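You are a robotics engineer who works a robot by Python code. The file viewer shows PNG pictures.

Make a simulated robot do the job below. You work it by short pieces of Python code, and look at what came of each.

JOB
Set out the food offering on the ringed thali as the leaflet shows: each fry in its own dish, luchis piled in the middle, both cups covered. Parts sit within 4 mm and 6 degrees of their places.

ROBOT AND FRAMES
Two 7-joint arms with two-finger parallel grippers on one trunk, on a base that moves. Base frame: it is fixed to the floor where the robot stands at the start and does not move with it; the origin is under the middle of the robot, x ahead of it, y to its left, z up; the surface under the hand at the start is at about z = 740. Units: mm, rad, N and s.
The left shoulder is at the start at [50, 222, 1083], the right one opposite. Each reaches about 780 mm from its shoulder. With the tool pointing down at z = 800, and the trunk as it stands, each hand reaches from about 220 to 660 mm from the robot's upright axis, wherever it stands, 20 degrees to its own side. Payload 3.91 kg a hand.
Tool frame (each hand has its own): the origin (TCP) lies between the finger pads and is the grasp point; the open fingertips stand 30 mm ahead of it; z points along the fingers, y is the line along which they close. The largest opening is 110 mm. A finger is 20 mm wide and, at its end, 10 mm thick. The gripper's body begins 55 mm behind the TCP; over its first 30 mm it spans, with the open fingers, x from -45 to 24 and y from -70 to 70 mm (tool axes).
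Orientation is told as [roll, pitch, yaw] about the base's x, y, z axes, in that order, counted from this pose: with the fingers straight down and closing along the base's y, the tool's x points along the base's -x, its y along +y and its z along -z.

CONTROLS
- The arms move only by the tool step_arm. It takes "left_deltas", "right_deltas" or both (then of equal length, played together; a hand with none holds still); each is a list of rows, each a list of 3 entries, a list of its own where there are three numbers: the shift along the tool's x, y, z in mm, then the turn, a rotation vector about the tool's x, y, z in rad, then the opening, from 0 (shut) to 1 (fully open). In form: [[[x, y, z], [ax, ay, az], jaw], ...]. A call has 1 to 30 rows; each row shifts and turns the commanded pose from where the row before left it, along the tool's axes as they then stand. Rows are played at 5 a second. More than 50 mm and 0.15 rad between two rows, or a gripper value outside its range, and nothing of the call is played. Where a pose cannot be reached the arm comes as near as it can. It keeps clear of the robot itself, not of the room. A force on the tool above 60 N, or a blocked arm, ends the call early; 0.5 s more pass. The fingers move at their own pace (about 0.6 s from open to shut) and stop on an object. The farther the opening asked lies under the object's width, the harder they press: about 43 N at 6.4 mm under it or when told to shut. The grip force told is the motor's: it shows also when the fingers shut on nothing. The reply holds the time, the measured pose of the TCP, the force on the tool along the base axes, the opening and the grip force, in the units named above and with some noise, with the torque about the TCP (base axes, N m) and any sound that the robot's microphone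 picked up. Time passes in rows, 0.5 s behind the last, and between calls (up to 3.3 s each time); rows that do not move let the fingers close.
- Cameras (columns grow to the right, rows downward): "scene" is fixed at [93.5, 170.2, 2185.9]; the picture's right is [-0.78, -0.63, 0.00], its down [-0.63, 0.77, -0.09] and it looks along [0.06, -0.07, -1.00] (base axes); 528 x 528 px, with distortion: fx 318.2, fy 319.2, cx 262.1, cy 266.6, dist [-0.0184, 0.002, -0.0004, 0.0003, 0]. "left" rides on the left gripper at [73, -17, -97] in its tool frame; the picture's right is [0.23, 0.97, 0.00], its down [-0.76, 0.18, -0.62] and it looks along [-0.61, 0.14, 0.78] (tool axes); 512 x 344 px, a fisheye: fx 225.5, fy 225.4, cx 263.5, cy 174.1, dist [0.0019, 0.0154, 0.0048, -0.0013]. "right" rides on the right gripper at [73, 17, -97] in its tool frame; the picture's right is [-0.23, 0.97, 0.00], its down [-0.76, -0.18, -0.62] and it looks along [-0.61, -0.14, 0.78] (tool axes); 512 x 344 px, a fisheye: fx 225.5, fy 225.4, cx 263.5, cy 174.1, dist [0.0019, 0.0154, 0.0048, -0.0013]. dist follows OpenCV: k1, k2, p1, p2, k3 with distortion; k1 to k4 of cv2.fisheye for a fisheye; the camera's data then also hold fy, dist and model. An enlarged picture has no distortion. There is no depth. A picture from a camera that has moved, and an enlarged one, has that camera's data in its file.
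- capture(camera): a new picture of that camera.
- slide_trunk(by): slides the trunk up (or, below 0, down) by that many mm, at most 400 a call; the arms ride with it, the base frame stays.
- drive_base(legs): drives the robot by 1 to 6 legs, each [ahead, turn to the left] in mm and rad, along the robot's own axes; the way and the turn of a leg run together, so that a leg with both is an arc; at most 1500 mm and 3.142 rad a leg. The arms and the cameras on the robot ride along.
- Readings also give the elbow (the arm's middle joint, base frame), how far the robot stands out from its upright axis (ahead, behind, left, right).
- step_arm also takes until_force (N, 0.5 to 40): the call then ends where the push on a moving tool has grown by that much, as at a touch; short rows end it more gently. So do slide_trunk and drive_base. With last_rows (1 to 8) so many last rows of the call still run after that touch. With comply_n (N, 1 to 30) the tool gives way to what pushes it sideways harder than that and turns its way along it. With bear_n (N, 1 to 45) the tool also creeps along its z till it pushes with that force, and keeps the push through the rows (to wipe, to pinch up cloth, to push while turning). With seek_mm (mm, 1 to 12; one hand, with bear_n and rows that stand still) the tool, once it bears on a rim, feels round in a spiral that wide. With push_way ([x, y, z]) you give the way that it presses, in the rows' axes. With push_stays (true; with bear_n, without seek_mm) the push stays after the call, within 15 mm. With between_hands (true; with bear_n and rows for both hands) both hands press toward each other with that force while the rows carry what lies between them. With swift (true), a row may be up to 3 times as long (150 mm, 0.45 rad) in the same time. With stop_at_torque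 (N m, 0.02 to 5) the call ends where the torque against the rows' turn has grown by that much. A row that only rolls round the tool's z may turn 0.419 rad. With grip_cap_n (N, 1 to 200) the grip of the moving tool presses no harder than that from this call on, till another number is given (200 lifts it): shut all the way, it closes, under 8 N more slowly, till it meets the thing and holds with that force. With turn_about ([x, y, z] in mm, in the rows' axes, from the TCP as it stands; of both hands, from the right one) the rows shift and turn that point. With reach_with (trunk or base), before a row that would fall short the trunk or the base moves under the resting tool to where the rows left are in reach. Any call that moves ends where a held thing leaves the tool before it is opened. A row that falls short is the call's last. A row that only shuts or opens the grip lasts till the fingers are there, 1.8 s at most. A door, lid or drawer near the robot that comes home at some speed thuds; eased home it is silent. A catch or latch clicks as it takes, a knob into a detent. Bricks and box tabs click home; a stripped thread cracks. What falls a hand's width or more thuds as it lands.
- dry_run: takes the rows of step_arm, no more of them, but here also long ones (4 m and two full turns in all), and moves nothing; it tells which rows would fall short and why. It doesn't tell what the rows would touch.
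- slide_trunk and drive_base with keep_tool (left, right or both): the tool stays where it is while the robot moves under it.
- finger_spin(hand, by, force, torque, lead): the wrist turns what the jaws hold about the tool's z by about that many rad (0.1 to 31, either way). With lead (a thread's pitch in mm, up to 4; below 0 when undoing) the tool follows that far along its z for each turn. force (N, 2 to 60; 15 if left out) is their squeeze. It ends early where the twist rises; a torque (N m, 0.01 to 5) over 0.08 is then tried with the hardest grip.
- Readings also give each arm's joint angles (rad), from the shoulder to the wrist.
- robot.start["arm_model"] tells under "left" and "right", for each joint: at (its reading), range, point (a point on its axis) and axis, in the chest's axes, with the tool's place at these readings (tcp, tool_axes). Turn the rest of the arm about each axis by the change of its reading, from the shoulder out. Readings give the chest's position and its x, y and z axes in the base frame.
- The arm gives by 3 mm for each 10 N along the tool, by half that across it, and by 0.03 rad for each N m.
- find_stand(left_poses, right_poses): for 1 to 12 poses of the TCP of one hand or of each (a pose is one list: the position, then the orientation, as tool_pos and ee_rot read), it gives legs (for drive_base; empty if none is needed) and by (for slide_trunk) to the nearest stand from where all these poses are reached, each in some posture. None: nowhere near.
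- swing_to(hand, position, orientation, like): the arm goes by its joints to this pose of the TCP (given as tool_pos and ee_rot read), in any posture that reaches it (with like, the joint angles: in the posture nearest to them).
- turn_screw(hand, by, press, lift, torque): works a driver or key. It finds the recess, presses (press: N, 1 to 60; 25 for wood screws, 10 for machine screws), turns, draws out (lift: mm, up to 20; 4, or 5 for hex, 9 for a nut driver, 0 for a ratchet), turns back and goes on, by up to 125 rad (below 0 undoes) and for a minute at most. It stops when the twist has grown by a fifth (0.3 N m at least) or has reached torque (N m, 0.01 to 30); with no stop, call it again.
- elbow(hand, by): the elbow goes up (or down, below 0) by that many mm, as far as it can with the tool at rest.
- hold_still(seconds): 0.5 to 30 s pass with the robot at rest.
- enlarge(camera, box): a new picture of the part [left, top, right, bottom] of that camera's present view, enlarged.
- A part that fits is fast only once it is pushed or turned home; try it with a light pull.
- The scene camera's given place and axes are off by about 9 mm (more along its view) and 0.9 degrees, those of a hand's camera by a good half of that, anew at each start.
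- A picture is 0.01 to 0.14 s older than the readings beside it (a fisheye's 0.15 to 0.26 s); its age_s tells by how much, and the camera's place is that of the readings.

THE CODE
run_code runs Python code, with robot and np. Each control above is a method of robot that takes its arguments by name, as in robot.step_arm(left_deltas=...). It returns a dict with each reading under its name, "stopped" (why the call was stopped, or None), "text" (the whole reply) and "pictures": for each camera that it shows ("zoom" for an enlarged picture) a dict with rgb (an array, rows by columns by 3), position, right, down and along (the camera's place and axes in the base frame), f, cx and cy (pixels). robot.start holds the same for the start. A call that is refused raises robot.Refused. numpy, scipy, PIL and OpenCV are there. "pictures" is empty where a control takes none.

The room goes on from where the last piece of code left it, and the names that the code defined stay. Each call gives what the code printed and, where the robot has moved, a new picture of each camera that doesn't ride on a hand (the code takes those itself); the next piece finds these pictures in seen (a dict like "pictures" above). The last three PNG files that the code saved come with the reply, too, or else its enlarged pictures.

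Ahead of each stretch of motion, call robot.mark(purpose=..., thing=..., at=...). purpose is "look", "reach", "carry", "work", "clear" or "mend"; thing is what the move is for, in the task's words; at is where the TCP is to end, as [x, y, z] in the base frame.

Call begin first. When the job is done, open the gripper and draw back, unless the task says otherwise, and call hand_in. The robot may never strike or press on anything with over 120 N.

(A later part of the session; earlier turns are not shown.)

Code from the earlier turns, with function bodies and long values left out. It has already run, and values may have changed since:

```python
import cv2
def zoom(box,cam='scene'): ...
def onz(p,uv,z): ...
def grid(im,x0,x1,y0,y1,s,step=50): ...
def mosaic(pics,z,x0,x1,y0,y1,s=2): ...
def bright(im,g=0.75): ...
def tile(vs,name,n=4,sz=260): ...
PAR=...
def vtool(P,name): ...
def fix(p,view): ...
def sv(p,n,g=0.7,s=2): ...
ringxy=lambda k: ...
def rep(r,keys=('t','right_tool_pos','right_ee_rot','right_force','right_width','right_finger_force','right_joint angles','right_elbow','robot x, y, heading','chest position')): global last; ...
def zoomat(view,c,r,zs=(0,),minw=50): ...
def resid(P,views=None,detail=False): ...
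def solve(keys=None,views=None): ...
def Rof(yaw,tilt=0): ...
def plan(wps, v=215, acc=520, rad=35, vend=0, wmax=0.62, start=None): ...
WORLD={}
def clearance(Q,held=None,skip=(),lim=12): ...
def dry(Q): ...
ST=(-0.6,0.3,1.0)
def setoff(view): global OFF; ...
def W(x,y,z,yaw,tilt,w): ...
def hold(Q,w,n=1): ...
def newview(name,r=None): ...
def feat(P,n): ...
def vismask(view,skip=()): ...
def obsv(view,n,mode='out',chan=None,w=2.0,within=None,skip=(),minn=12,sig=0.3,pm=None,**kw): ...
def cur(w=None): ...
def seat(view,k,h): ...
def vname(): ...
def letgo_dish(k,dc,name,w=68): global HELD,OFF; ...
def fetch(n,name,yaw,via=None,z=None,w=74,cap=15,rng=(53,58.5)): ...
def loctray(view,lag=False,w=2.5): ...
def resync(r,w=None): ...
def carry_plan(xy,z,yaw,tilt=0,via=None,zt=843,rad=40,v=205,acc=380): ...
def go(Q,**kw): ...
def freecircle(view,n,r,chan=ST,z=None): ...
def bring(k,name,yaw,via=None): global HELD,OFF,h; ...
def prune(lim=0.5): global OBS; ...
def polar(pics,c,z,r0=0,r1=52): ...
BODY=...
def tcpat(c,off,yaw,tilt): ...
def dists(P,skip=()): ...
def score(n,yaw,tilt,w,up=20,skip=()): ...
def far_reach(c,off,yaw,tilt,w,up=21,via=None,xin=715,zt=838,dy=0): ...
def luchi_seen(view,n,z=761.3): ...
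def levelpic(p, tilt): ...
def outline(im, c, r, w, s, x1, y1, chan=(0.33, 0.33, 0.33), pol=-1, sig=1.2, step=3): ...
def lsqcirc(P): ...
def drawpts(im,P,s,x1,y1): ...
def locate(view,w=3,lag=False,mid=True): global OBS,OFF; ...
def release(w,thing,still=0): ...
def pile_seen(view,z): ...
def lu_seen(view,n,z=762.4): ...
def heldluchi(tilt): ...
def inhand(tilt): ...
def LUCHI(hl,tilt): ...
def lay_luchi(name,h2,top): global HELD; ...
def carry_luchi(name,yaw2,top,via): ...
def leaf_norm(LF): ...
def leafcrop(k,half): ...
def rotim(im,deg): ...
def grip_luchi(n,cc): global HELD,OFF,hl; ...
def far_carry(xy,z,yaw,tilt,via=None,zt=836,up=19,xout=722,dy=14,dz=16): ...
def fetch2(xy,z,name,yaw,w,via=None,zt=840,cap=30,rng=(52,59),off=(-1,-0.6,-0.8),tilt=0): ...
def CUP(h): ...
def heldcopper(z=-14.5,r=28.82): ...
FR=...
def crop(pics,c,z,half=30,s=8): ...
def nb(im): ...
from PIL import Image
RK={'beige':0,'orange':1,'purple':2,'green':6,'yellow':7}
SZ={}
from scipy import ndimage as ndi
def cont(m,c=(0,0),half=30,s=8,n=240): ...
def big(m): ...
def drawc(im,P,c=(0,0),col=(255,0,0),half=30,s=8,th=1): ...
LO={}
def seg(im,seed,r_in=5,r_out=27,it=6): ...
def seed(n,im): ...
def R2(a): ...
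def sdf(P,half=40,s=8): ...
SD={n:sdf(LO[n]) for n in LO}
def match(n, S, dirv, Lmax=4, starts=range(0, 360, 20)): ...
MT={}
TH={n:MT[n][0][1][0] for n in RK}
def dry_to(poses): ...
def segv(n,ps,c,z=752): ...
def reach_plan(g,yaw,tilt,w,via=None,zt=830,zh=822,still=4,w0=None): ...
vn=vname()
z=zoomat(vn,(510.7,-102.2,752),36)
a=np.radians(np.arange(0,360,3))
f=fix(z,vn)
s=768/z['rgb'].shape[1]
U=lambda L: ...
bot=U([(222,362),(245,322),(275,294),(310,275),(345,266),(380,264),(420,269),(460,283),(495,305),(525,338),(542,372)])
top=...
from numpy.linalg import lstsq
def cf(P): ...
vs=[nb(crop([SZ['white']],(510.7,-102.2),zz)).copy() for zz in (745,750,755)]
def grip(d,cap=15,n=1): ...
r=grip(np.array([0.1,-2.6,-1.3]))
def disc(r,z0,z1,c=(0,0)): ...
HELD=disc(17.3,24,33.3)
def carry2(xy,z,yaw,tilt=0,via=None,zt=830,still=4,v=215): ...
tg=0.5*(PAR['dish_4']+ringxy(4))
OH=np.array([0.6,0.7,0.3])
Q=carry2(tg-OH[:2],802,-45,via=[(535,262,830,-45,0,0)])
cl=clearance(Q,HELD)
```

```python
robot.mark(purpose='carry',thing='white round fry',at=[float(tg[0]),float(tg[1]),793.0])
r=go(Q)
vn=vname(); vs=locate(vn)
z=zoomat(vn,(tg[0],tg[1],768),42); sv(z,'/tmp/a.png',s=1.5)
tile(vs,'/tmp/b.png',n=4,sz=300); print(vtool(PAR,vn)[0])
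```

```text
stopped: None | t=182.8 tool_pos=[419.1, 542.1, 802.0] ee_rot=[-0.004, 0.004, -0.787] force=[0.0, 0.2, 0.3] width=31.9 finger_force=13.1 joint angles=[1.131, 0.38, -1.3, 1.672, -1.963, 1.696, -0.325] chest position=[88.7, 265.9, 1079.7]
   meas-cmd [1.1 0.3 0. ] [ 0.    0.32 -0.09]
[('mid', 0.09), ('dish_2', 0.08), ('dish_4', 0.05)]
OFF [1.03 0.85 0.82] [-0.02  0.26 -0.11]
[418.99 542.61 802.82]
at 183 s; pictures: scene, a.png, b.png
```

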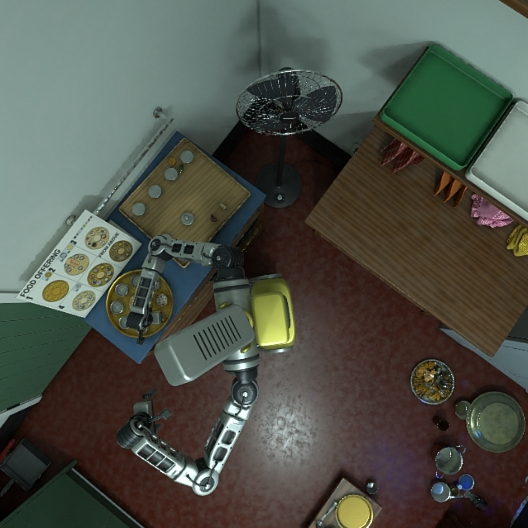

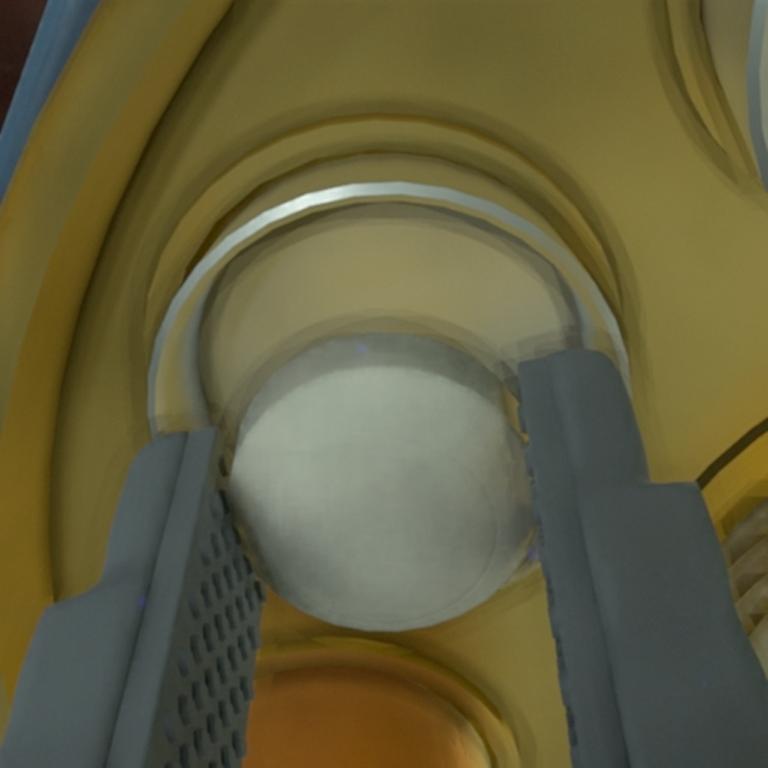

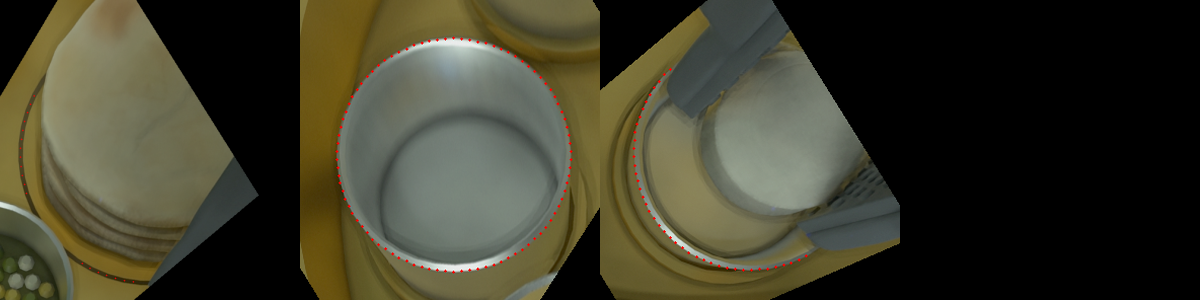

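```python
f=fix(z,vn); s=768/z['rgb'].shape[1]; tt,RR=vtool(PAR,vn)
bot=U([(245,408),(270,378),(305,351),(345,337),(385,333),(425,337),(465,350),(500,373)])
top=U([(255,422),(290,388),(335,370),(380,366),(425,370),(465,385),(500,410)])
far=U([(270,585),(300,607),(340,624),(385,631),(430,625),(470,608),(500,587),(525,555)])
for dz in (32.5,33.3,34): print('bot',dz,cf(onz(f,bot,tt[2]-dz)))
for dz in (23,24.5,26): print('top',dz,cf(onz(f,np.vstack([top,far]),tt[2]-dz)))
# inner profile of dish_2 from this view
z2=fix(zoomat(vn,(*PAR['dish_2'],755),38),vn); vs=[]
for zz,rr_ in ((762.2,(29,27.3)),(746.5,(24,)),(748,(24,))):
    v=nb(crop([z2],PAR['dish_2'],zz,half=35)).copy()
    for r_ in rr_: drawc(v,np.c_[r_*np.cos(a),r_*np.sin(a)],half=35)
    vs.append(v)
tile(vs,'/tmp/a.png',n=3,sz=561)
```

```text
bot 32.5 (array([420.59, 540.05]), np.float64(18.5), np.float64(0.06))
bot 33.3 (array([420.84, 539.63]), np.float64(18.61), np.float64(0.06))
bot 34 (array([421.06, 539.26]), np.float64(18.72), np.float64(0.06))
top 23 (array([419.13, 541.86]), np.float64(17.14), np.float64(0.13))
top 24.5 (array([419.62, 541.02]), np.float64(17.36), np.float64(0.13))
top 26 (array([420.12, 540.19]), np.float64(17.58), np.float64(0.13))
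at 183 s; pictures: a.png
```

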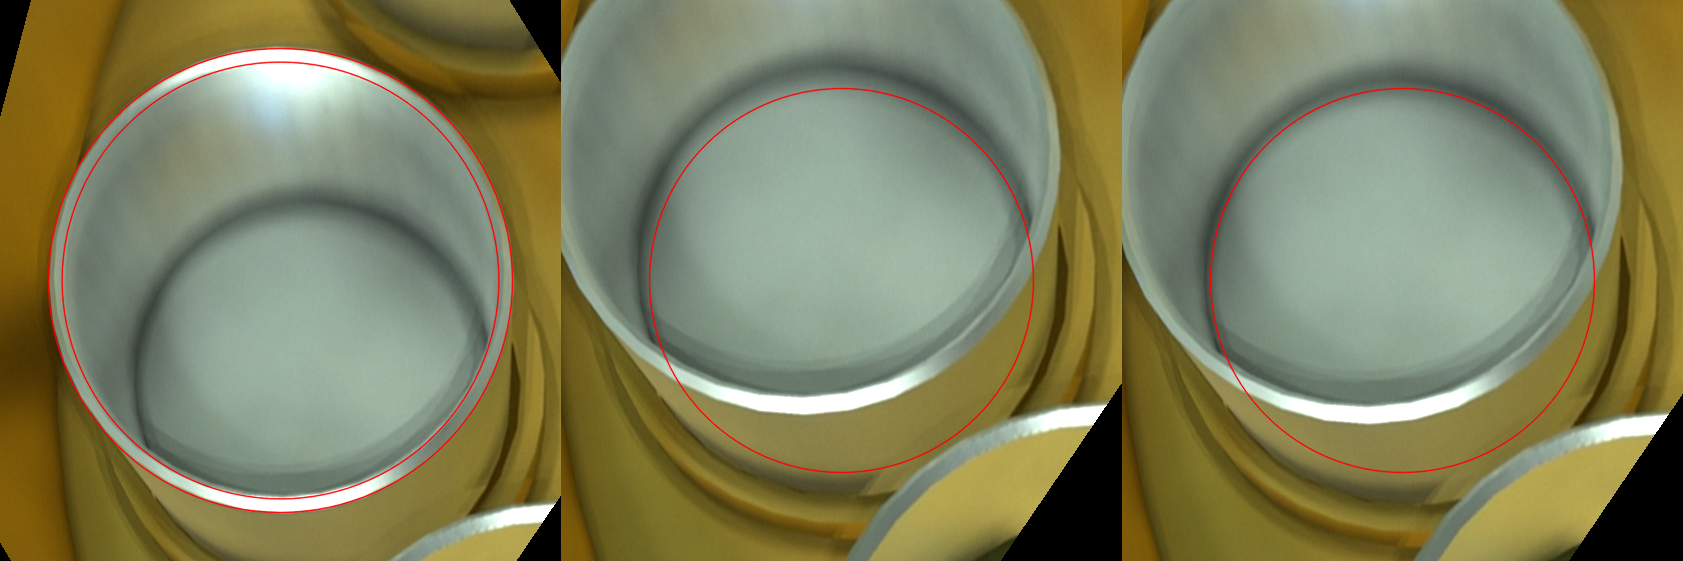

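```python
d=tg-np.array([419.5,541.2]); w_=W(tt[0]+d[0],tt[1]+d[1],792.7,-45,0,0)
Q=hold(plan([(w_[0],w_[1],w_[2]+5,-45,0,0),w_],v=40,acc=160,rad=3),0,1); print(len(Q))
r=go(Q)
r=release(39,'white round fry',still=3); HELD=None
vn=vname(); newview(vn); z=zoomat(vn,(tg[0],tg[1],755),42); sv(z,'/tmp/a.png',s=1.5)
```

```text
4
stopped: None | t=183.7 tool_pos=[418.0, 542.1, 793.1] ee_rot=[-0.004, 0.004, -0.787] force=[0.1, 0.1, 1.3] width=31.9 finger_force=12.7 joint angles=[1.117, 0.377, -1.312, 1.66, -1.981, 1.679, -0.328] chest position=[88.6, 265.7, 1079.8]
   meas-cmd [ 1.  -0.9  1.2] [ 0.    0.32 -0.09]
stopped: None | t=184.9 tool_pos=[418.0, 542.2, 793.1] ee_rot=[-0.002, 0.004, -0.787] force=[0.7, 0.2, 2.3] width=39.2 finger_force=0.0 joint angles=[1.117, 0.377, -1.312, 1.662, -1.981, 1.677, -0.328] chest position=[88.6, 265.8, 1079.8]
   meas-cmd [ 1.  -0.8  1.2] [ 0.08  0.24 -0.09]
at 185 s; pictures: scene, a.png
```

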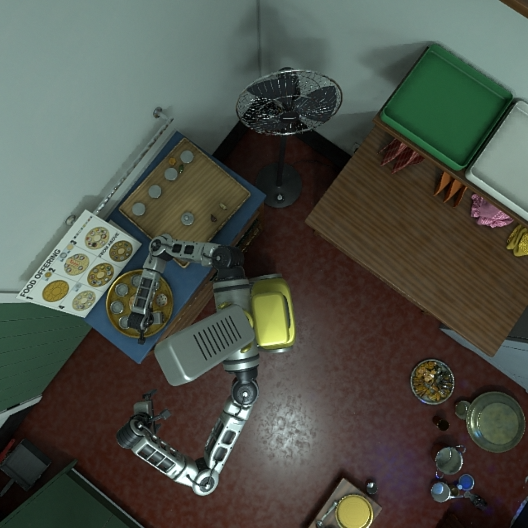

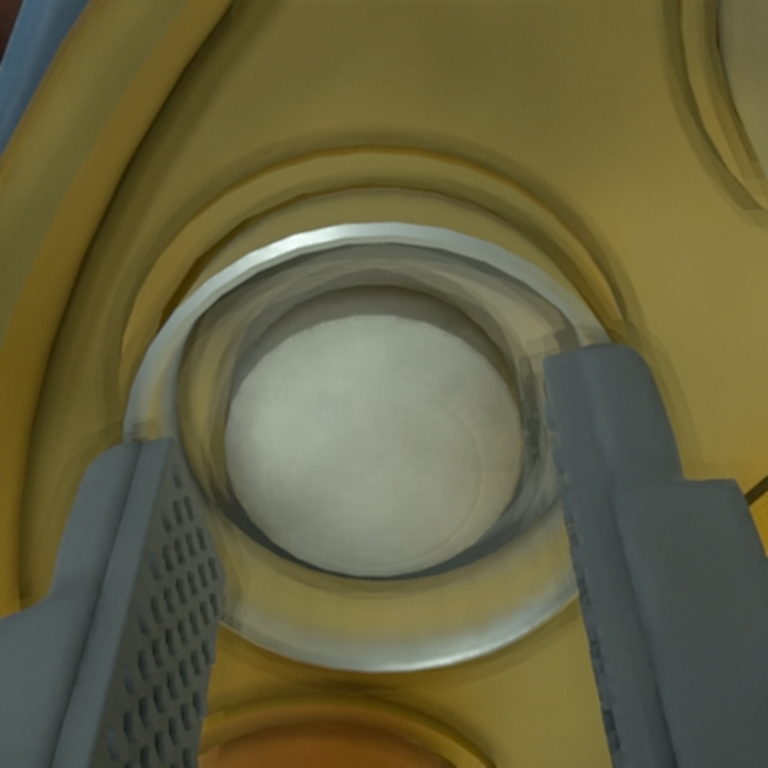

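```python
vs=[obsv(vn,'mid','valley',w=3,it=4,sig=0.2,pm=vismask(vn)),obsv(vn,'dish_2',chan=ST,w=3,it=4,minn=30)]
solve(['v_'+vn],[vn]); print(resid(PAR,[vn],True)); setoff(vn)
f=fix(z,vn); s=768/z['rgb'].shape[1]
top=U([(226,440),(236,392),(275,348),(325,322),(375,315),(430,322),(480,350),(515,395),(523,440),(510,495),(470,545),(420,570),(375,576),(320,566),(270,535),(237,490)])
for zt in (755,756.5,758): print(zt,cf(onz(f,top,zt)))
rim=U([(128,410),(150,350),(195,293),(260,247),(320,227),(380,222),(440,229),(500,250),(560,290),(600,332)]); print('rim',cf(onz(f,rim,762.2)),PAR['dish_4'],ringxy(4))
WORLD['dish_4']
```

```text
[('R53', 'mid', 0.2), ('R53', 'dish_2', 0.09)]
OFF [0.99 0.23 1.46] [ 0.06  0.14 -0.1 ]
755 (array([419.06, 541.17]), np.float64(17.42), np.float64(0.16))
756.5 (array([418.61, 541.92]), np.float64(17.22), np.float64(0.16))
758 (array([418.16, 542.67]), np.float64(17.03), np.float64(0.15))
rim (array([418.39, 543.23]), np.float64(28.14), np.float64(0.1)) [419.04 542.61] [418.09 542.3 ]
at 185 s; pictures: 619_zoom.png, 620_zoom.png
```

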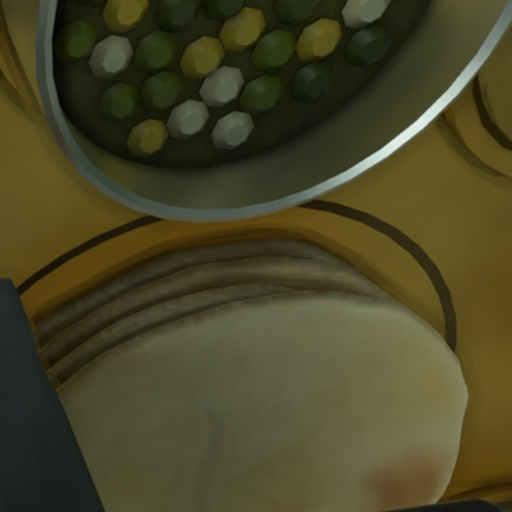

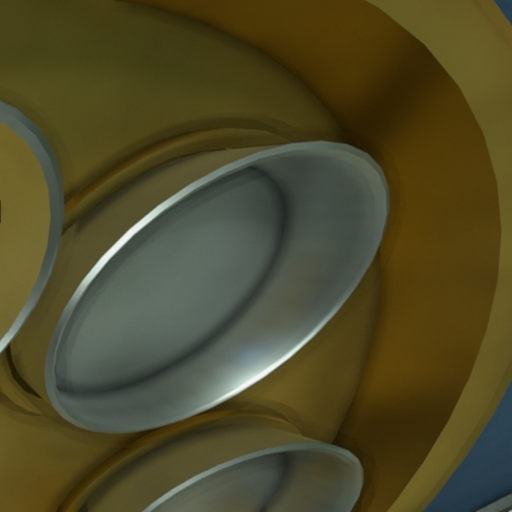

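```python
def fingpts(c,yaw,w,thick=10,n=9):
    h=w/2; e=[]
    for sg in (1,-1):
        for x in np.linspace(-10,10,n): e+=[(x,sg*h),(x,sg*(h+thick))]
        for y in np.linspace(h,h+thick,5): e+=[(10,sg*y),(-10,sg*y)]
    return np.array(e)@R2(yaw).T+c
POSE={n:np.r_[TH[n],MT[n][0][1][1:3]] for n in RK}; POSE['green'][1:]=(780.5,-44.0); POSE['yellow'][1:]=(834.8,-45.3)
def dfry(n,X): p=POSE[n]; return SD[n]((X-p[1:3])@R2(p[0])).min()+0.3
def gcl(c,yaw,w):
    F1=fingpts(c,yaw,w,11.8); return np.array([dfry('green',F1),dfry('yellow',F1)]+[np.linalg.norm(F1-WORLD[s_][:2],axis=1).min()-29.8 for s_ in ('st3','st4')])
for yaw in (-57,-61,-65,-69):
    for u in (0,2,4):
        b=max(((gcl(POSE['green'][1:]+R2(yaw)@[u,v],yaw,w).min(),v,w) for v in np.arange(-5,1,0.5) for w in (33,34,36)))
        print(yaw,u,np.round(b,1),gcl(POSE['green'][1:]+R2(yaw)@[u,b[1]],yaw,b[2]).round(1))
vs=[nb(crop(FR['green'][1][3],(790,-30),759.5,half=50,s=6)).copy()]
zz=zoom([158,148,196,190]); vs.append(nb(crop([fix(zz,'S')],(790,-30),759.5,half=50,s=6)).copy())
for v in vs:
    for s_ in ('st3','st4'): drawc(v,np.c_[30*np.cos(a),30*np.sin(a)]+WORLD[s_][:2],(790,-30),half=50,s=6)
tile(vs,'/tmp/a.png',n=2,sz=601)
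```

```text
-57 0 [-0.6 -5.  33. ] [-0.4 12.8 -0.6 18.5]
-57 2 [ 0.3 -4.  33. ] [ 0.7 10.7  0.3 16.5]
-57 4 [ 1.4 -3.  33. ] [ 1.7  8.6  1.4 14.5]
-61 0 [-0.1 -4.5 33. ] [-0.1 11.9 -0.  20. ]
-61 2 [ 1.  -3.5 33. ] [ 1.   9.8  1.2 17.9]
-61 4 [ 2.2 -2.  33. ] [ 2.5  7.4  2.2 15.8]
-65 0 [ 0.6 -4.  34. ] [ 0.7 10.6  0.6 21.5]
-65 2 [ 1.9 -3.5 36. ] [ 2.2  8.2  1.9 19.7]
-65 4 [ 3.3 -1.  33. ] [ 3.3  6.3  3.4 17.1]
-69 0 [ 1.5 -4.  36. ] [ 1.5  9.4  1.7 23.4]
-69 2 [ 3.1 -1.  34. ] [ 3.5  6.7  3.1 20.5]
-69 4 [ 4.5  0.5 34. ] [ 4.7  4.5  4.7 18.2]
at 185 s; pictures: a.png
```

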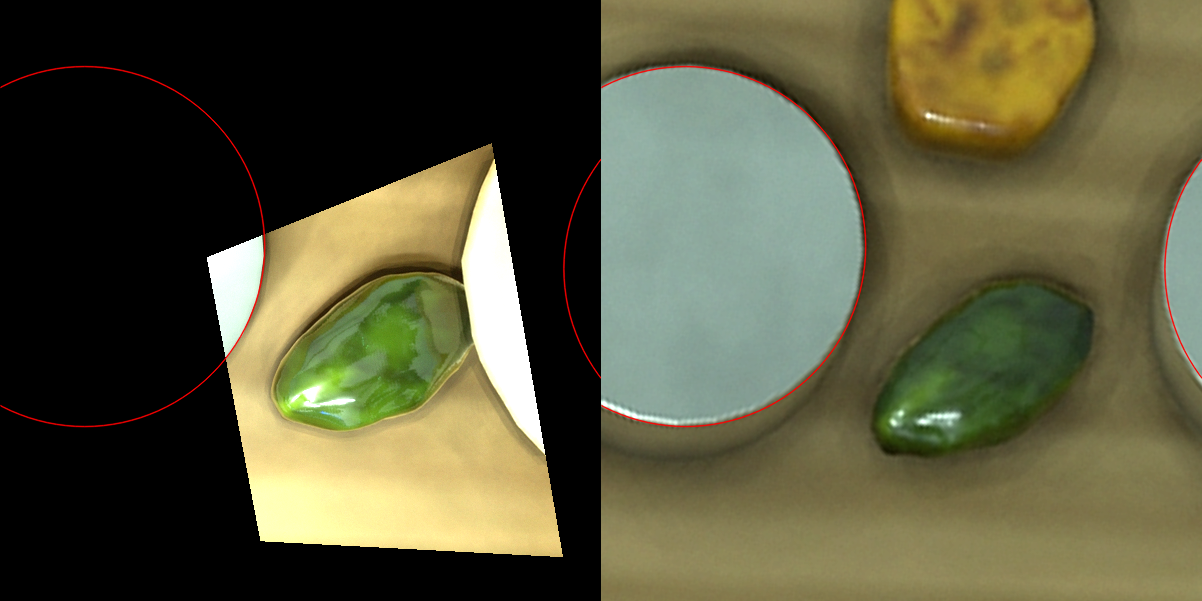

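```python
yw=-68; gc=POSE['green'][1:]+R2(yw)@[2,-1]; OF=np.array([-2.5,-0.8,-1.2])
WORLD['green']=(780.5,-44,12,757.5)
g=np.r_[gc,797.5]-OF
c=cur(); wp=[(c[0],c[1],832,c[3],0,39),(600,290,834,-55,0,36),(g[0]-22,g[1]+22,g[2]+20,yw,0,34),(g[0],g[1],g[2],yw,0,34)]
Q=hold(plan(wp,rad=[24,90,25],acc=450),34,4); cl=clearance(Q,skip=('dish_4',)); print(len(Q),cl,dry(Q))
Q2=np.vstack([Q,[g[0],g[1],g[2]-19,yw,0,34]]); print(clearance(Q2,skip=('dish_4',)),dry_to([q for q in Q2[::3]]+[Q2[-1]])['text'])
```

```text
25 {'yellow': (11.7, 20), 'green': (11.7, 20), 'st3': (9.5, 20), 'rail': (25.4, 24)} every row is in reach
{'yellow': (3.4, 25), 'green': (3.5, 25), 'st3': (2.4, 25), 'rail': (25.4, 24), 'floor': (5.0, 25)} every row is in reach
at 185 s; pictures: scene
```

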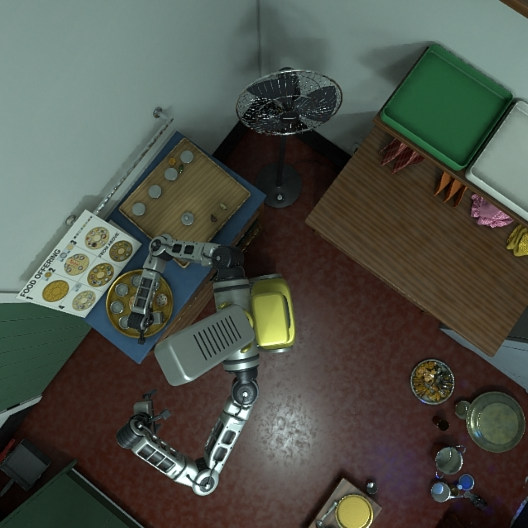

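```python
for z0 in sorted(set(BODY[:,2].round()))[::-1]:
    m=BODY[:,2].round()==z0; print(z0,BODY[m,:2].min(0),BODY[m,:2].max(0))
zz=fix(zoom([108,380,188,460]),'S'); lp=np.array(last['left_tool_pos'])
im=grid(bright(mosaic([zz],lp[2]+100,lp[0]-150,lp[0]+150,lp[1]-150,lp[1]+150,3),0.7),lp[0]-150,lp[0]+150,lp[1]-150,lp[1]+150,3,50); Image.fromarray(im).save('/tmp/a.png'); print(lp)
```

```text
-42.0 [-24. -71.] [24. 71.]
-55.0 [-46. -21.] [-24.  21.]
-58.0 [-24. -71.] [24. 71.]
-69.0 [-46. -21.] [-24.  21.]
-74.0 [-25. -71.] [25. 71.]
-84.0 [-46. -21.] [98. 38.]
-88.0 [-25. -53.] [25. 53.]
-98.0 [-46. -21.] [-24.  21.]
-101.0 [-33. -33.] [33. 33.]
-102.0 [-25. -53.] [25. 53.]
-104.0 [62.  0.] [98. 38.]
-105.0 [30.  5.] [70. 20.]
-108.0 [-33. -33.] [33. 33.]
-115.0 [-33. -33.] [33. 33.]
-122.0 [-33. -33.] [70. 33.]
-124.0 [62.  0.] [98. 38.]
-129.0 [-33. -33.] [33. 33.]
-136.0 [-33. -33.] [33. 33.]
-140.0 [30.  5.] [70. 20.]
-143.0 [-33. -33.] [33. 33.]
-150.0 [-33. -33.] [33. 33.]
-156.0 [-46. -46.] [46. 46.]
-166.0 [-46. -46.] [46. 46.]
-176.0 [-46. -46.] [46. 46.]
-186.0 [-46. -46.] [46. 46.]
-195.0 [-46. -46.] [46. 46.]
-205.0 [-46. -46.] [46. 46.]
-215.0 [-46. -46.] [46. 46.]
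-225.0 [-46. -46.] [46. 46.]
[ 156.8  725.2 1032. ]
at 185 s; pictures: a.png
```

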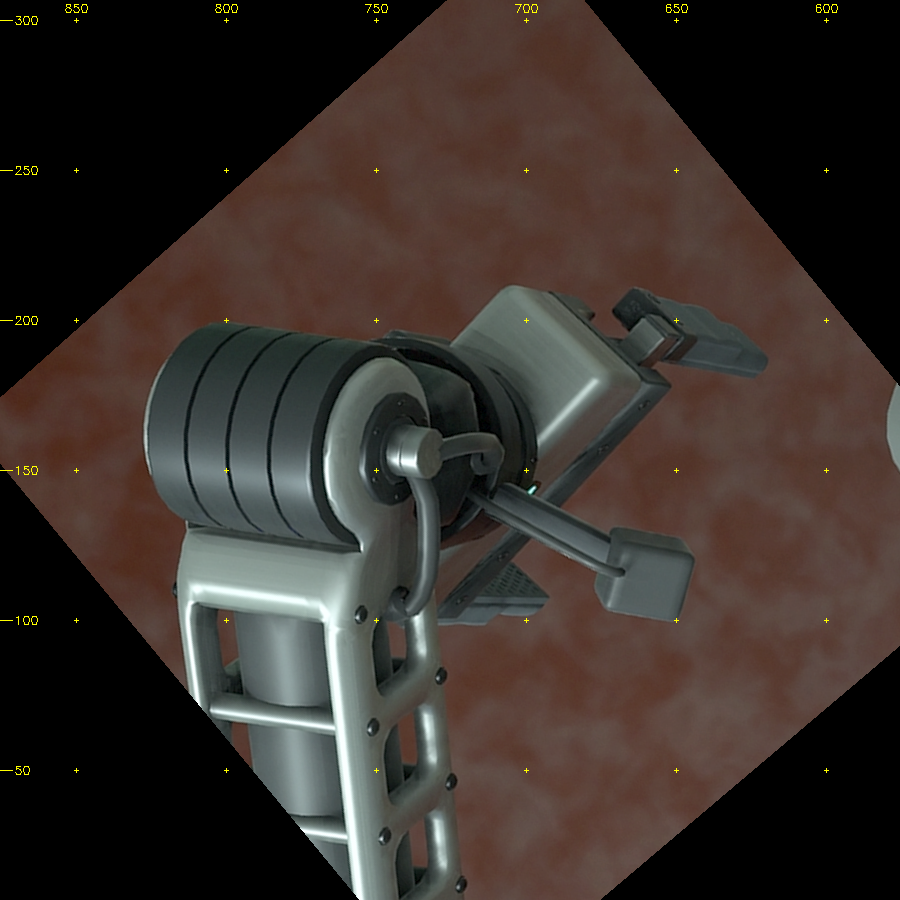

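```python
robot.mark(purpose='reach',thing='green fry',at=[float(gc[0]),float(gc[1]),778.5])
r=go(Q)
vn=vname(); newview(vn); z=zoomat(vn,(785,-44,755),62); sv(z,'/tmp/a.png',s=1.5)
f=fix(z,vn); tt,RR=vtool(PAR,vn); print(tt)
v=nb(crop([f],(790,-40),759.5,half=50,s=6)).copy()
for s_ in ('st3','st4'): drawc(v,np.c_[30*np.cos(a),30*np.sin(a)]+WORLD[s_][:2],(790,-40),half=50,s=6)
v2=nb(crop([f],(790,-40),751,half=50,s=6)).copy()
def fry_out(n,p=None): p=POSE[n] if p is None else p; return LO[n]@R2(p[0]).T+p[1:3]
for n in ('green','yellow'): drawc(v2,fry_out(n),(790,-40),(0,0,255),half=50,s=6)
tile([v,v2],'/tmp/b.png',n=2,sz=601)
```

```text
stopped: None | t=190.0 tool_pos=[782.1, -46.3, 796.2] ee_rot=[-0.002, 0.006, -1.192] force=[0.2, 0.5, -0.4] width=34.4 finger_force=0.1 joint angles=[0.813, 1.62, -1.279, 0.922, -1.244, 1.23, -1.883] chest position=[89.5, 267.1, 1077.2]
   meas-cmd [-0.7 -0.9 -2.5] [ 0.28  0.23 -0.3 ]
[782.17 -46.01 797.79]
at 190 s; pictures: scene, a.png, b.png
```

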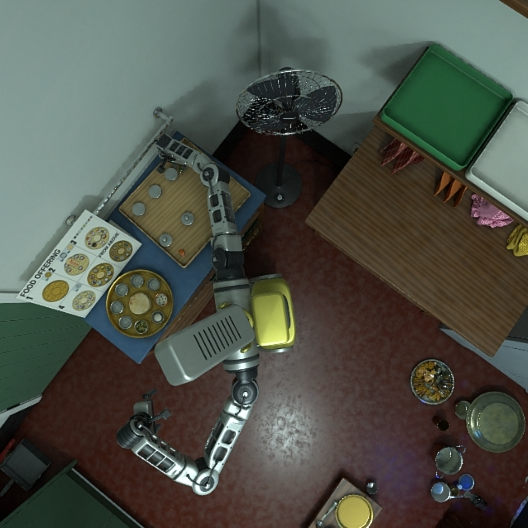

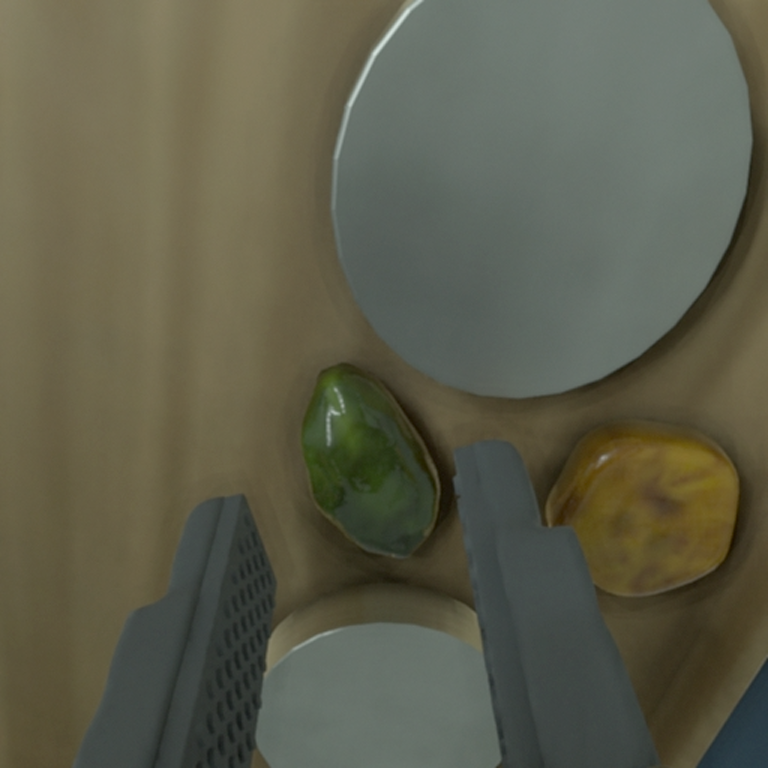

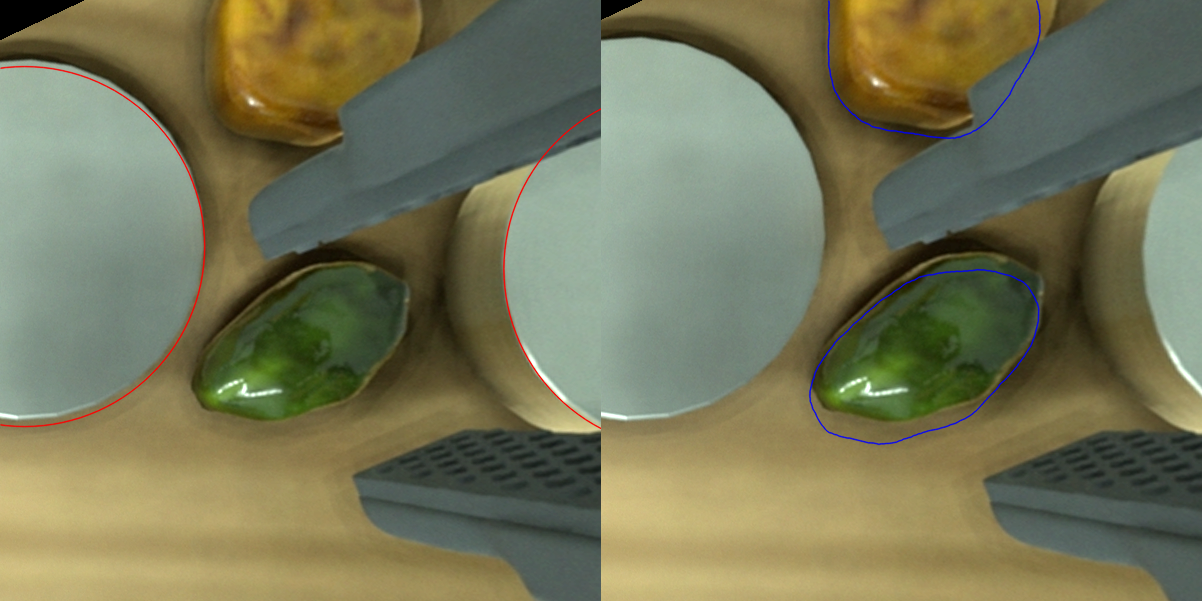

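```python
s=768/z['rgb'].shape[1]
e3=U([(334,190),(340,145),(352,98),(378,48),(338,245),(352,295),(375,337),(410,368),(452,390),(500,398),(550,396),(600,380),(645,355),(685,315),(720,262),(742,205),(752,140),(746,85),(730,35)])
e4=U([(262,678),(280,657),(312,637),(345,626),(380,622),(415,624),(450,631),(480,646)]); b4=U([(275,628),(300,606),(340,589),(385,583),(430,590),(465,603)])
for zt in (758.5,759.5,760.5,761.5): print(zt,cf(onz(f,e3,zt)),cf(onz(f,e4,zt)))
print('bottom st4',cf(onz(f,b4,744.7)),cf(onz(f,b4,746.2)),WORLD['st3'],WORLD['st4'])
def handsil(n,view,c,zc,half=30):
    zz=fix(zoomat(view,(c[0],c[1],zc),half+4),view); return zz,nb(crop([zz],c,zc,half=half,s=12))
zg,im=handsil('green',vn,(783,-45),752.5)
Image.fromarray(grid(im.copy(),753,813,-75,-15,12,10)).save('/tmp/a.png'); print(zg['position'])
```

```text
758.5 (array([800.6 ,   5.47]), np.float64(30.15), np.float64(0.2)) (array([ 796.92, -105.96]), np.float64(31.78), np.float64(0.12))
759.5 (array([800.38,   5.64]), np.float64(29.92), np.float64(0.2)) (array([ 796.73, -104.96]), np.float64(31.55), np.float64(0.12))
760.5 (array([800.17,   5.81]), np.float64(29.7), np.float64(0.2)) (array([ 796.54, -103.95]), np.float64(31.31), np.float64(0.12))
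761.5 (array([799.96,   5.98]), np.float64(29.47), np.float64(0.2)) (array([ 796.36, -102.95]), np.float64(31.07), np.float64(0.12))
bottom st4 (array([ 796.43, -105.77]), np.float64(31.35), np.float64(0.12)) (array([ 796.18, -104.41]), np.float64(31.03), np.float64(0.12)) (np.float64(798.9935863150333), np.float64(5.97185016656305), 30, 759.5) (np.float64(795.2887765808363), np.float64(-103.89956513063103), 30, 759.5)
[771.92  28.41 892.64]
at 190 s; pictures: a.png
```

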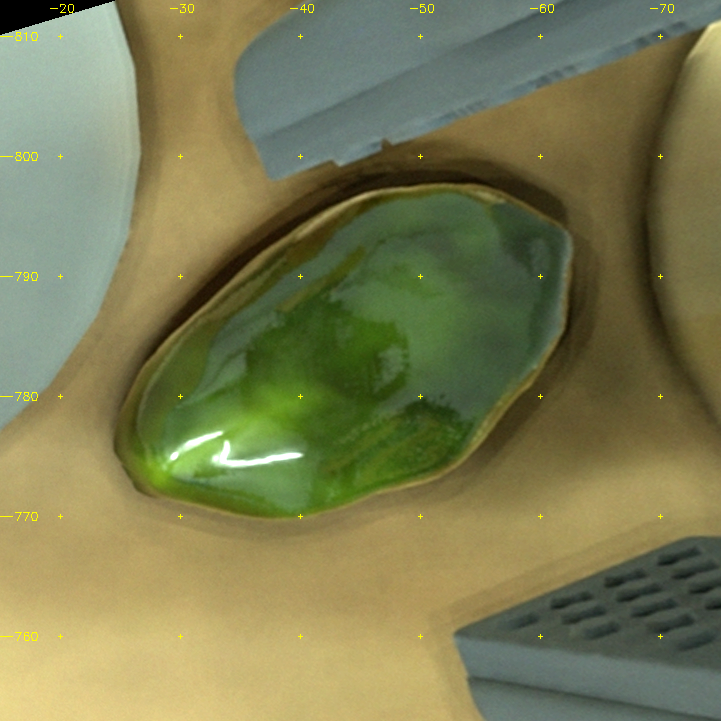

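```python
def handmatch(n,zp,c,zc,th0,Lmax=3,drop=None,sd=None):
    im=nb(crop([zp],c,zc)); sd_=np.zeros((481,481),np.uint8); P=LO[n]@R2(th0).T
    cv2.fillPoly(sd_,[np.round(np.c_[(30-P[:,1])*8,(30-P[:,0])*8]).astype(np.int32)],1); sd_=sd_>0
    mk=np.full((481,481),cv2.GC_PR_BGD,np.uint8); mk[sd_]=cv2.GC_PR_FGD; mk[ndi.binary_erosion(sd_,iterations=20)]=cv2.GC_FGD; mk[~ndi.binary_dilation(sd_,iterations=28)]=cv2.GC_BGD
    cv2.grabCut(np.ascontiguousarray(im),mk,None,np.zeros((1,65)),np.zeros((1,65)),5,cv2.GC_INIT_WITH_MASK)
    C=cont(big((mk==1)|(mk==3)),c)
    if drop is not None: C=C[~drop(C)]
    d=np.array(c)-zp['position'][:2]; d/=np.linalg.norm(d); e,p=match(n,C,d,Lmax,starts=[th0-8,th0,th0+8])[0]
    v=im.copy()
    for q in C: cv2.circle(v,(int((30-(q[1]-c[1]))*8),int((30-(q[0]-c[0]))*8)),1,(255,0,0),-1)
    drawc(v,fry_out(n,p),c,(0,0,255)); print(n,'rms',round(e,2),p.round(1)); return p,v
p,v=handmatch('green',zg,(783.7,-44),752.5,-59); Image.fromarray(v).save('/tmp/a.png')
POSE['green']=np.r_[-59,p[1:3]]; POSE['yellow'][1:]=(836.5,-46); ST3=WORLD['st3']; WORLD['st3']=(800.4,5.6,30,759.5)
for yaw in (-64,-68,-72):
    for u in (1,2,3,4):
        b=max(((gcl(POSE['green'][1:]+R2(yaw)@[u,v],yaw,w).min(),v,w) for v in np.arange(-5,1,0.25) for w in (34.4,)))
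        print(yaw,u,np.round(b,1),gcl(POSE['green'][1:]+R2(yaw)@[u,b[1]],yaw,b[2]).round(1),(POSE['green'][1:]+R2(yaw)@[u,b[1]]).round(1))
WORLD['st3']=ST3
```

```text
green rms 0.47 [-59.6 783.1 -44.4   1.4  -0.9]
-64 1 [ 1.1 -3.8 34.4] [ 1.3  8.9  1.1 18.3] [780.2 -47. ]
-64 2 [ 1.8 -3.2 34.4] [ 1.8  7.9  1.8 17.3] [781.1 -47.6]
-64 3 [ 2.5 -2.5 34.4] [ 2.5  6.7  2.5 16.2] [782.2 -48.2]
-64 4 [ 3.2 -1.8 34.4] [ 3.3  5.5  3.2 15.1] [783.3 -48.8]
-68 1 [ 2.2 -2.5 34.4] [ 2.3  7.5  2.2 19.7] [781.2 -46.3]
-68 2 [ 3.  -1.8 34.4] [ 3.   6.3  3.  18.6] [782.3 -46.9]
-68 3 [ 3.8 -1.  34.4] [ 3.8  5.2  3.8 17.4] [783.3 -47.6]
-68 4 [ 4.2 -0.5 34.4] [ 4.2  4.3  4.7 16.4] [784.2 -48.3]
-72 1 [ 3.6 -0.8 34.4] [ 3.7  5.8  3.6 20.8] [782.7 -45.6]
-72 2 [ 4.5  0.  34.4] [ 4.5  4.7  4.6 19.6] [783.8 -46.3]
-72 3 [ 4.3  0.  34.4] [ 4.4  4.3  5.6 18.6] [784.1 -47.3]
-72 4 [ 4.2 -0.2 34.4] [ 4.2  4.2  6.6 17.7] [784.1 -48.3]
at 190 s; pictures: a.png
```

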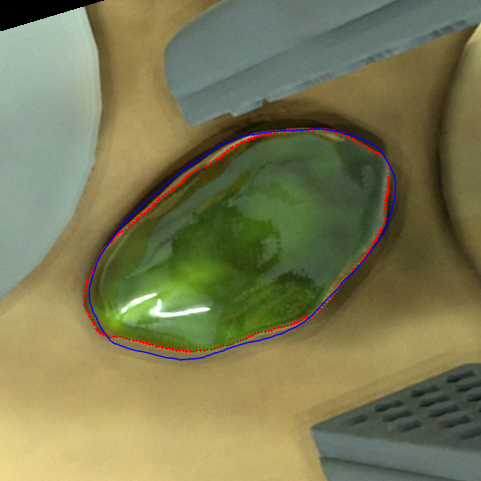

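```python
c=cur(); e=c.copy(); e[:3]+=(0.4,-0.6,-18.6); e[3]=-69.5; m=e.copy(); m[2]+=11
Q=hold(plan([m,e],v=60,acc=220,rad=4),34,3); print(len(Q))
r=go(Q)
vn=vname(); newview(vn); z=zoomat(vn,(785,-44,755),45); sv(z,'/tmp/a.png',s=1.5); tt,RR=vtool(PAR,vn); print(tt)
zg,im=handsil('green',vn,(783,-45),752.5); PRE={'green':(vn,zg,tt,RR)}
Image.fromarray(grid(drawc(im.copy(),fry_out('green'),(783,-45),(0,0,255),s=12),753,813,-75,-15,12,10)).save('/tmp/b.png')
```

```text
6
stopped: None | t=191.3 tool_pos=[782.7, -46.9, 779.2] ee_rot=[-0.001, 0.005, -1.212] force=[-0.2, 0.0, 0.1] width=34.4 finger_force=0.0 joint angles=[0.785, 1.588, -1.306, 0.888, -1.21, 1.185, -1.88] chest position=[89.5, 267.1, 1077.2]
   meas-cmd [-0.5 -0.9 -0.9] [0.25 0.15 0.06]
[782.65 -46.07 779.87]
at 191 s; pictures: scene, a.png, b.png
```

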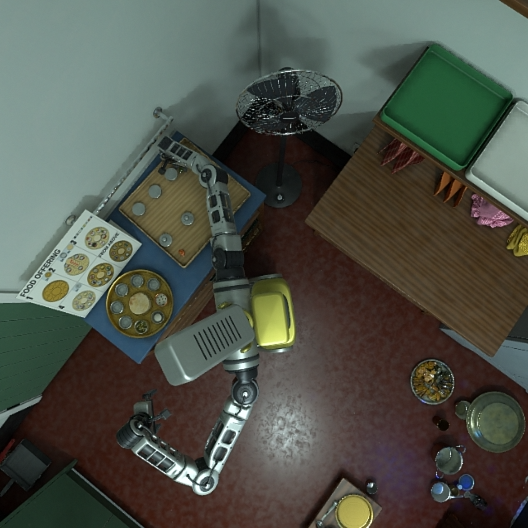

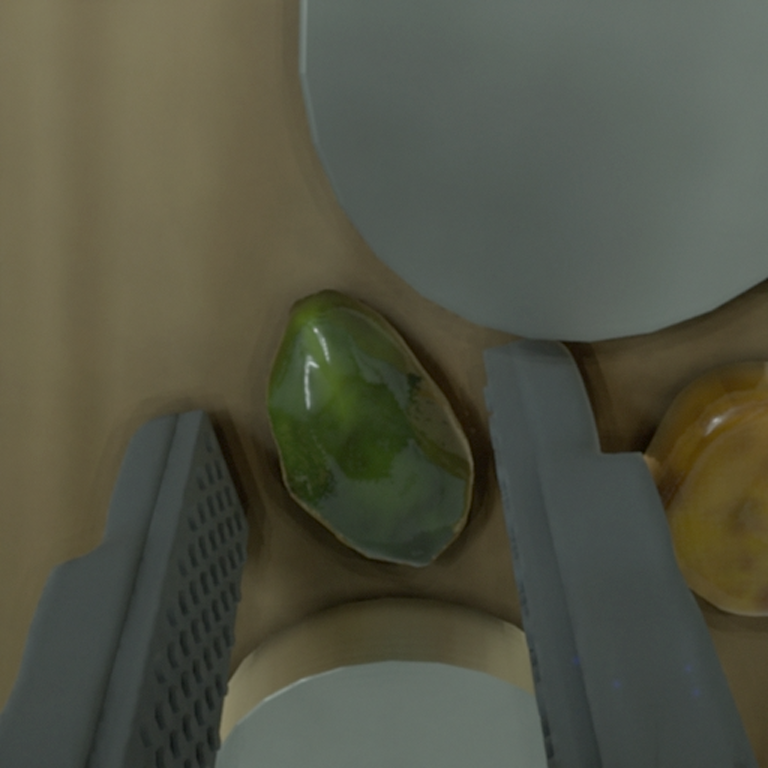

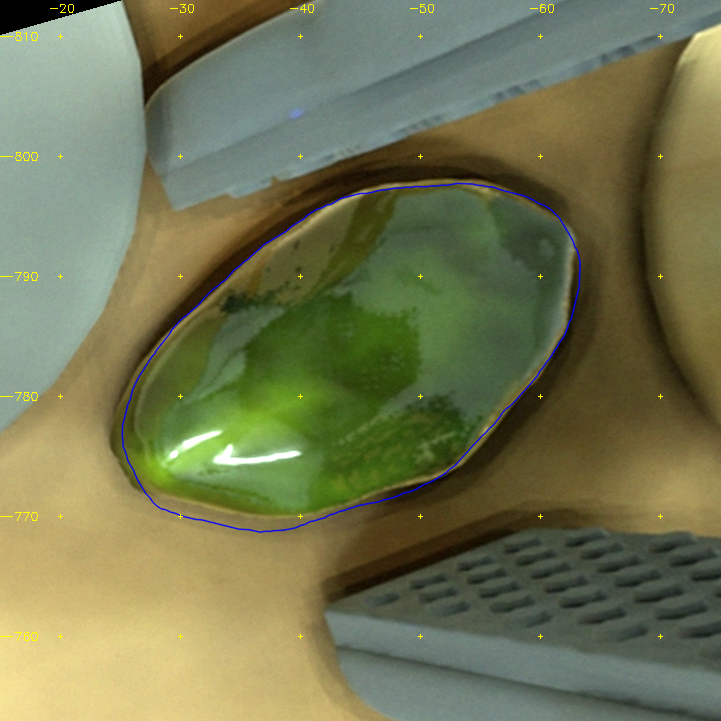

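```python
r=go(np.array([cur(0)+[0,0,-0.8,0,0,0]]),grip_cap_n=15)
r=robot.capture(camera='right'); vn=vname(); newview(vn); z=zoomat(vn,(785,-44,755),45); sv(z,'/tmp/a.png',s=1.5); tt,RR=vtool(PAR,vn); print(tt)
zg2,im=handsil('green',vn,(783,-45),752.5)
Image.fromarray(grid(drawc(im.copy(),fry_out('green'),(783,-45),(0,0,255),s=12),753,813,-75,-15,12,10)).save('/tmp/b.png')
```

```text
stopped: None | t=192.8 tool_pos=[782.8, -47.1, 778.8] ee_rot=[0.001, 0.005, -1.212] force=[-0.3, -0.5, -0.2] width=21.9 finger_force=12.8 joint angles=[0.784, 1.588, -1.306, 0.888, -1.208, 1.185, -1.88] chest position=[89.5, 267.1, 1077.2]
   meas-cmd [-0.4 -1.1 -0.5] [0.29 0.05 0.06]
[782.72 -46.16 779.27]
at 193 s; pictures: scene, a.png, b.png
```

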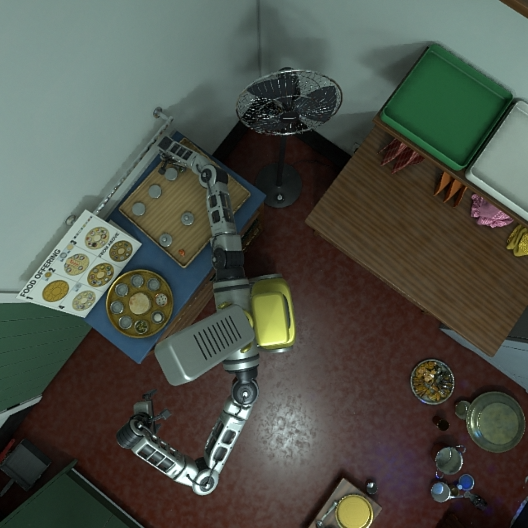

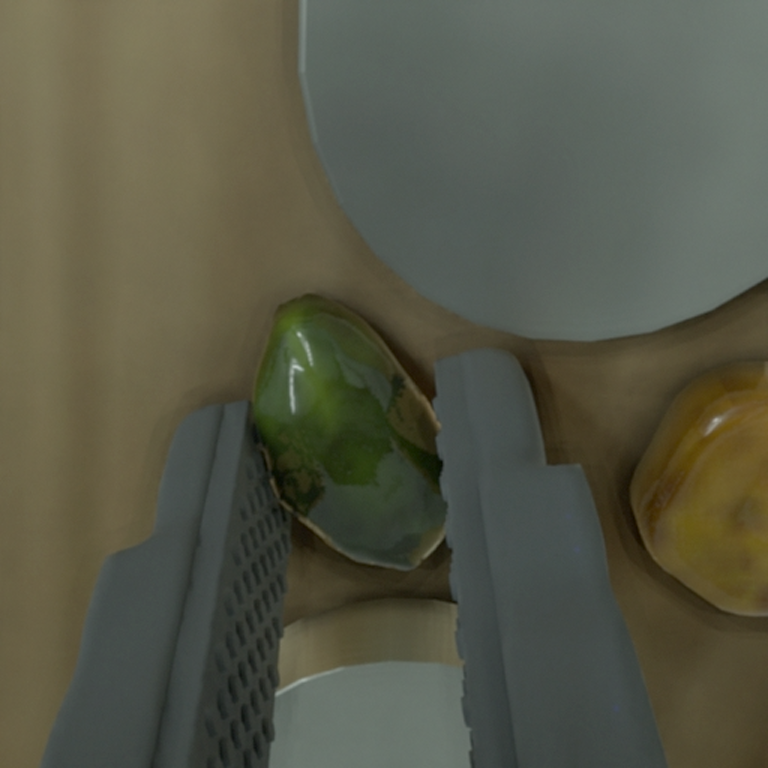

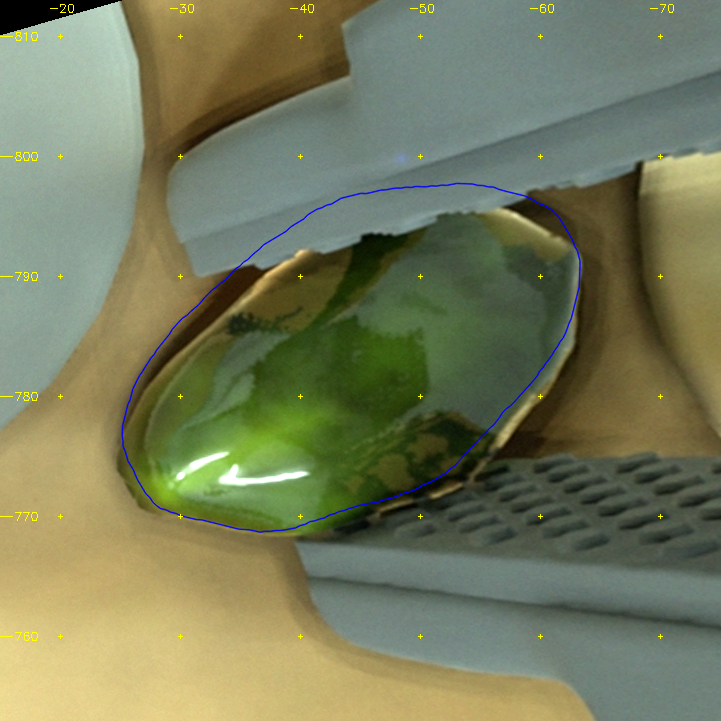

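```python
TY=3.125
def yawof(R): x=-R[:,0]; return np.degrees(np.arctan2(R[1,1],R[0,1]))-90
def inhand(pose,tt,RR): yw=yawof(RR); return np.r_[pose[0]-yw,R2(-yw)@(pose[1:3]-tt[:2])]
def fryheld(n,h,zb,zt,tilt=0):
    P=LO[n][::8]@R2(h[0]).T+h[1:3]; L=np.vstack([np.c_[P,np.full(len(P),z_)] for z_ in (zb,zt)]); return L@Rof(0,tilt)
def target(n): k=RK[n]; return 0.5*(PAR['dish_%d'%k]+ringxy(k))
def tool_for(n,h): yw=TY-h[0]; return target(n)-R2(yw)@h[1:3],yw
H=inhand(np.array([-58.8,781.5,-44.9]),tt,RR); print(H,yawof(RR))
REF=dict(p=zg2,zrel=752.5-tt[2],h=H.copy(),tilt=0)
HELD=fryheld('green',H,744.7-tt[2],757-tt[2]); WORLD.pop('green',None)
xy,yw=tool_for('green',H); print(xy,yw,target('green'),PAR['dish_6'],ringxy(6))
c=cur(); xy=xy-OH[:2]
wp=[(c[0],c[1],c[2]+30,c[3],0,0),(715,c[1]+95,826,c[3]+12,0,0),(xy[0],xy[1],828,yw,0,0),(xy[0],xy[1],803,yw,0,0)]
Q=hold(plan(wp,rad=[12,60,22],v=215,acc=400),0,4); print(len(Q),clearance(Q,HELD),dry(Q))
```

```text
[10.71 -1.61 -0.7 ] -69.50939551177063
[529.12 445.66] -7.584395511770637 [527.43 445.17] [528.05 445.52] [526.82 444.83]
22 {'dish_6': (5.9, 17), 'st3': (7.4, 1), 'st4': (10.7, 0), 'rail': (21.4, 1), 'floor': (3.3, 0)} every row is in reach
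at 193 s; pictures: scene
```

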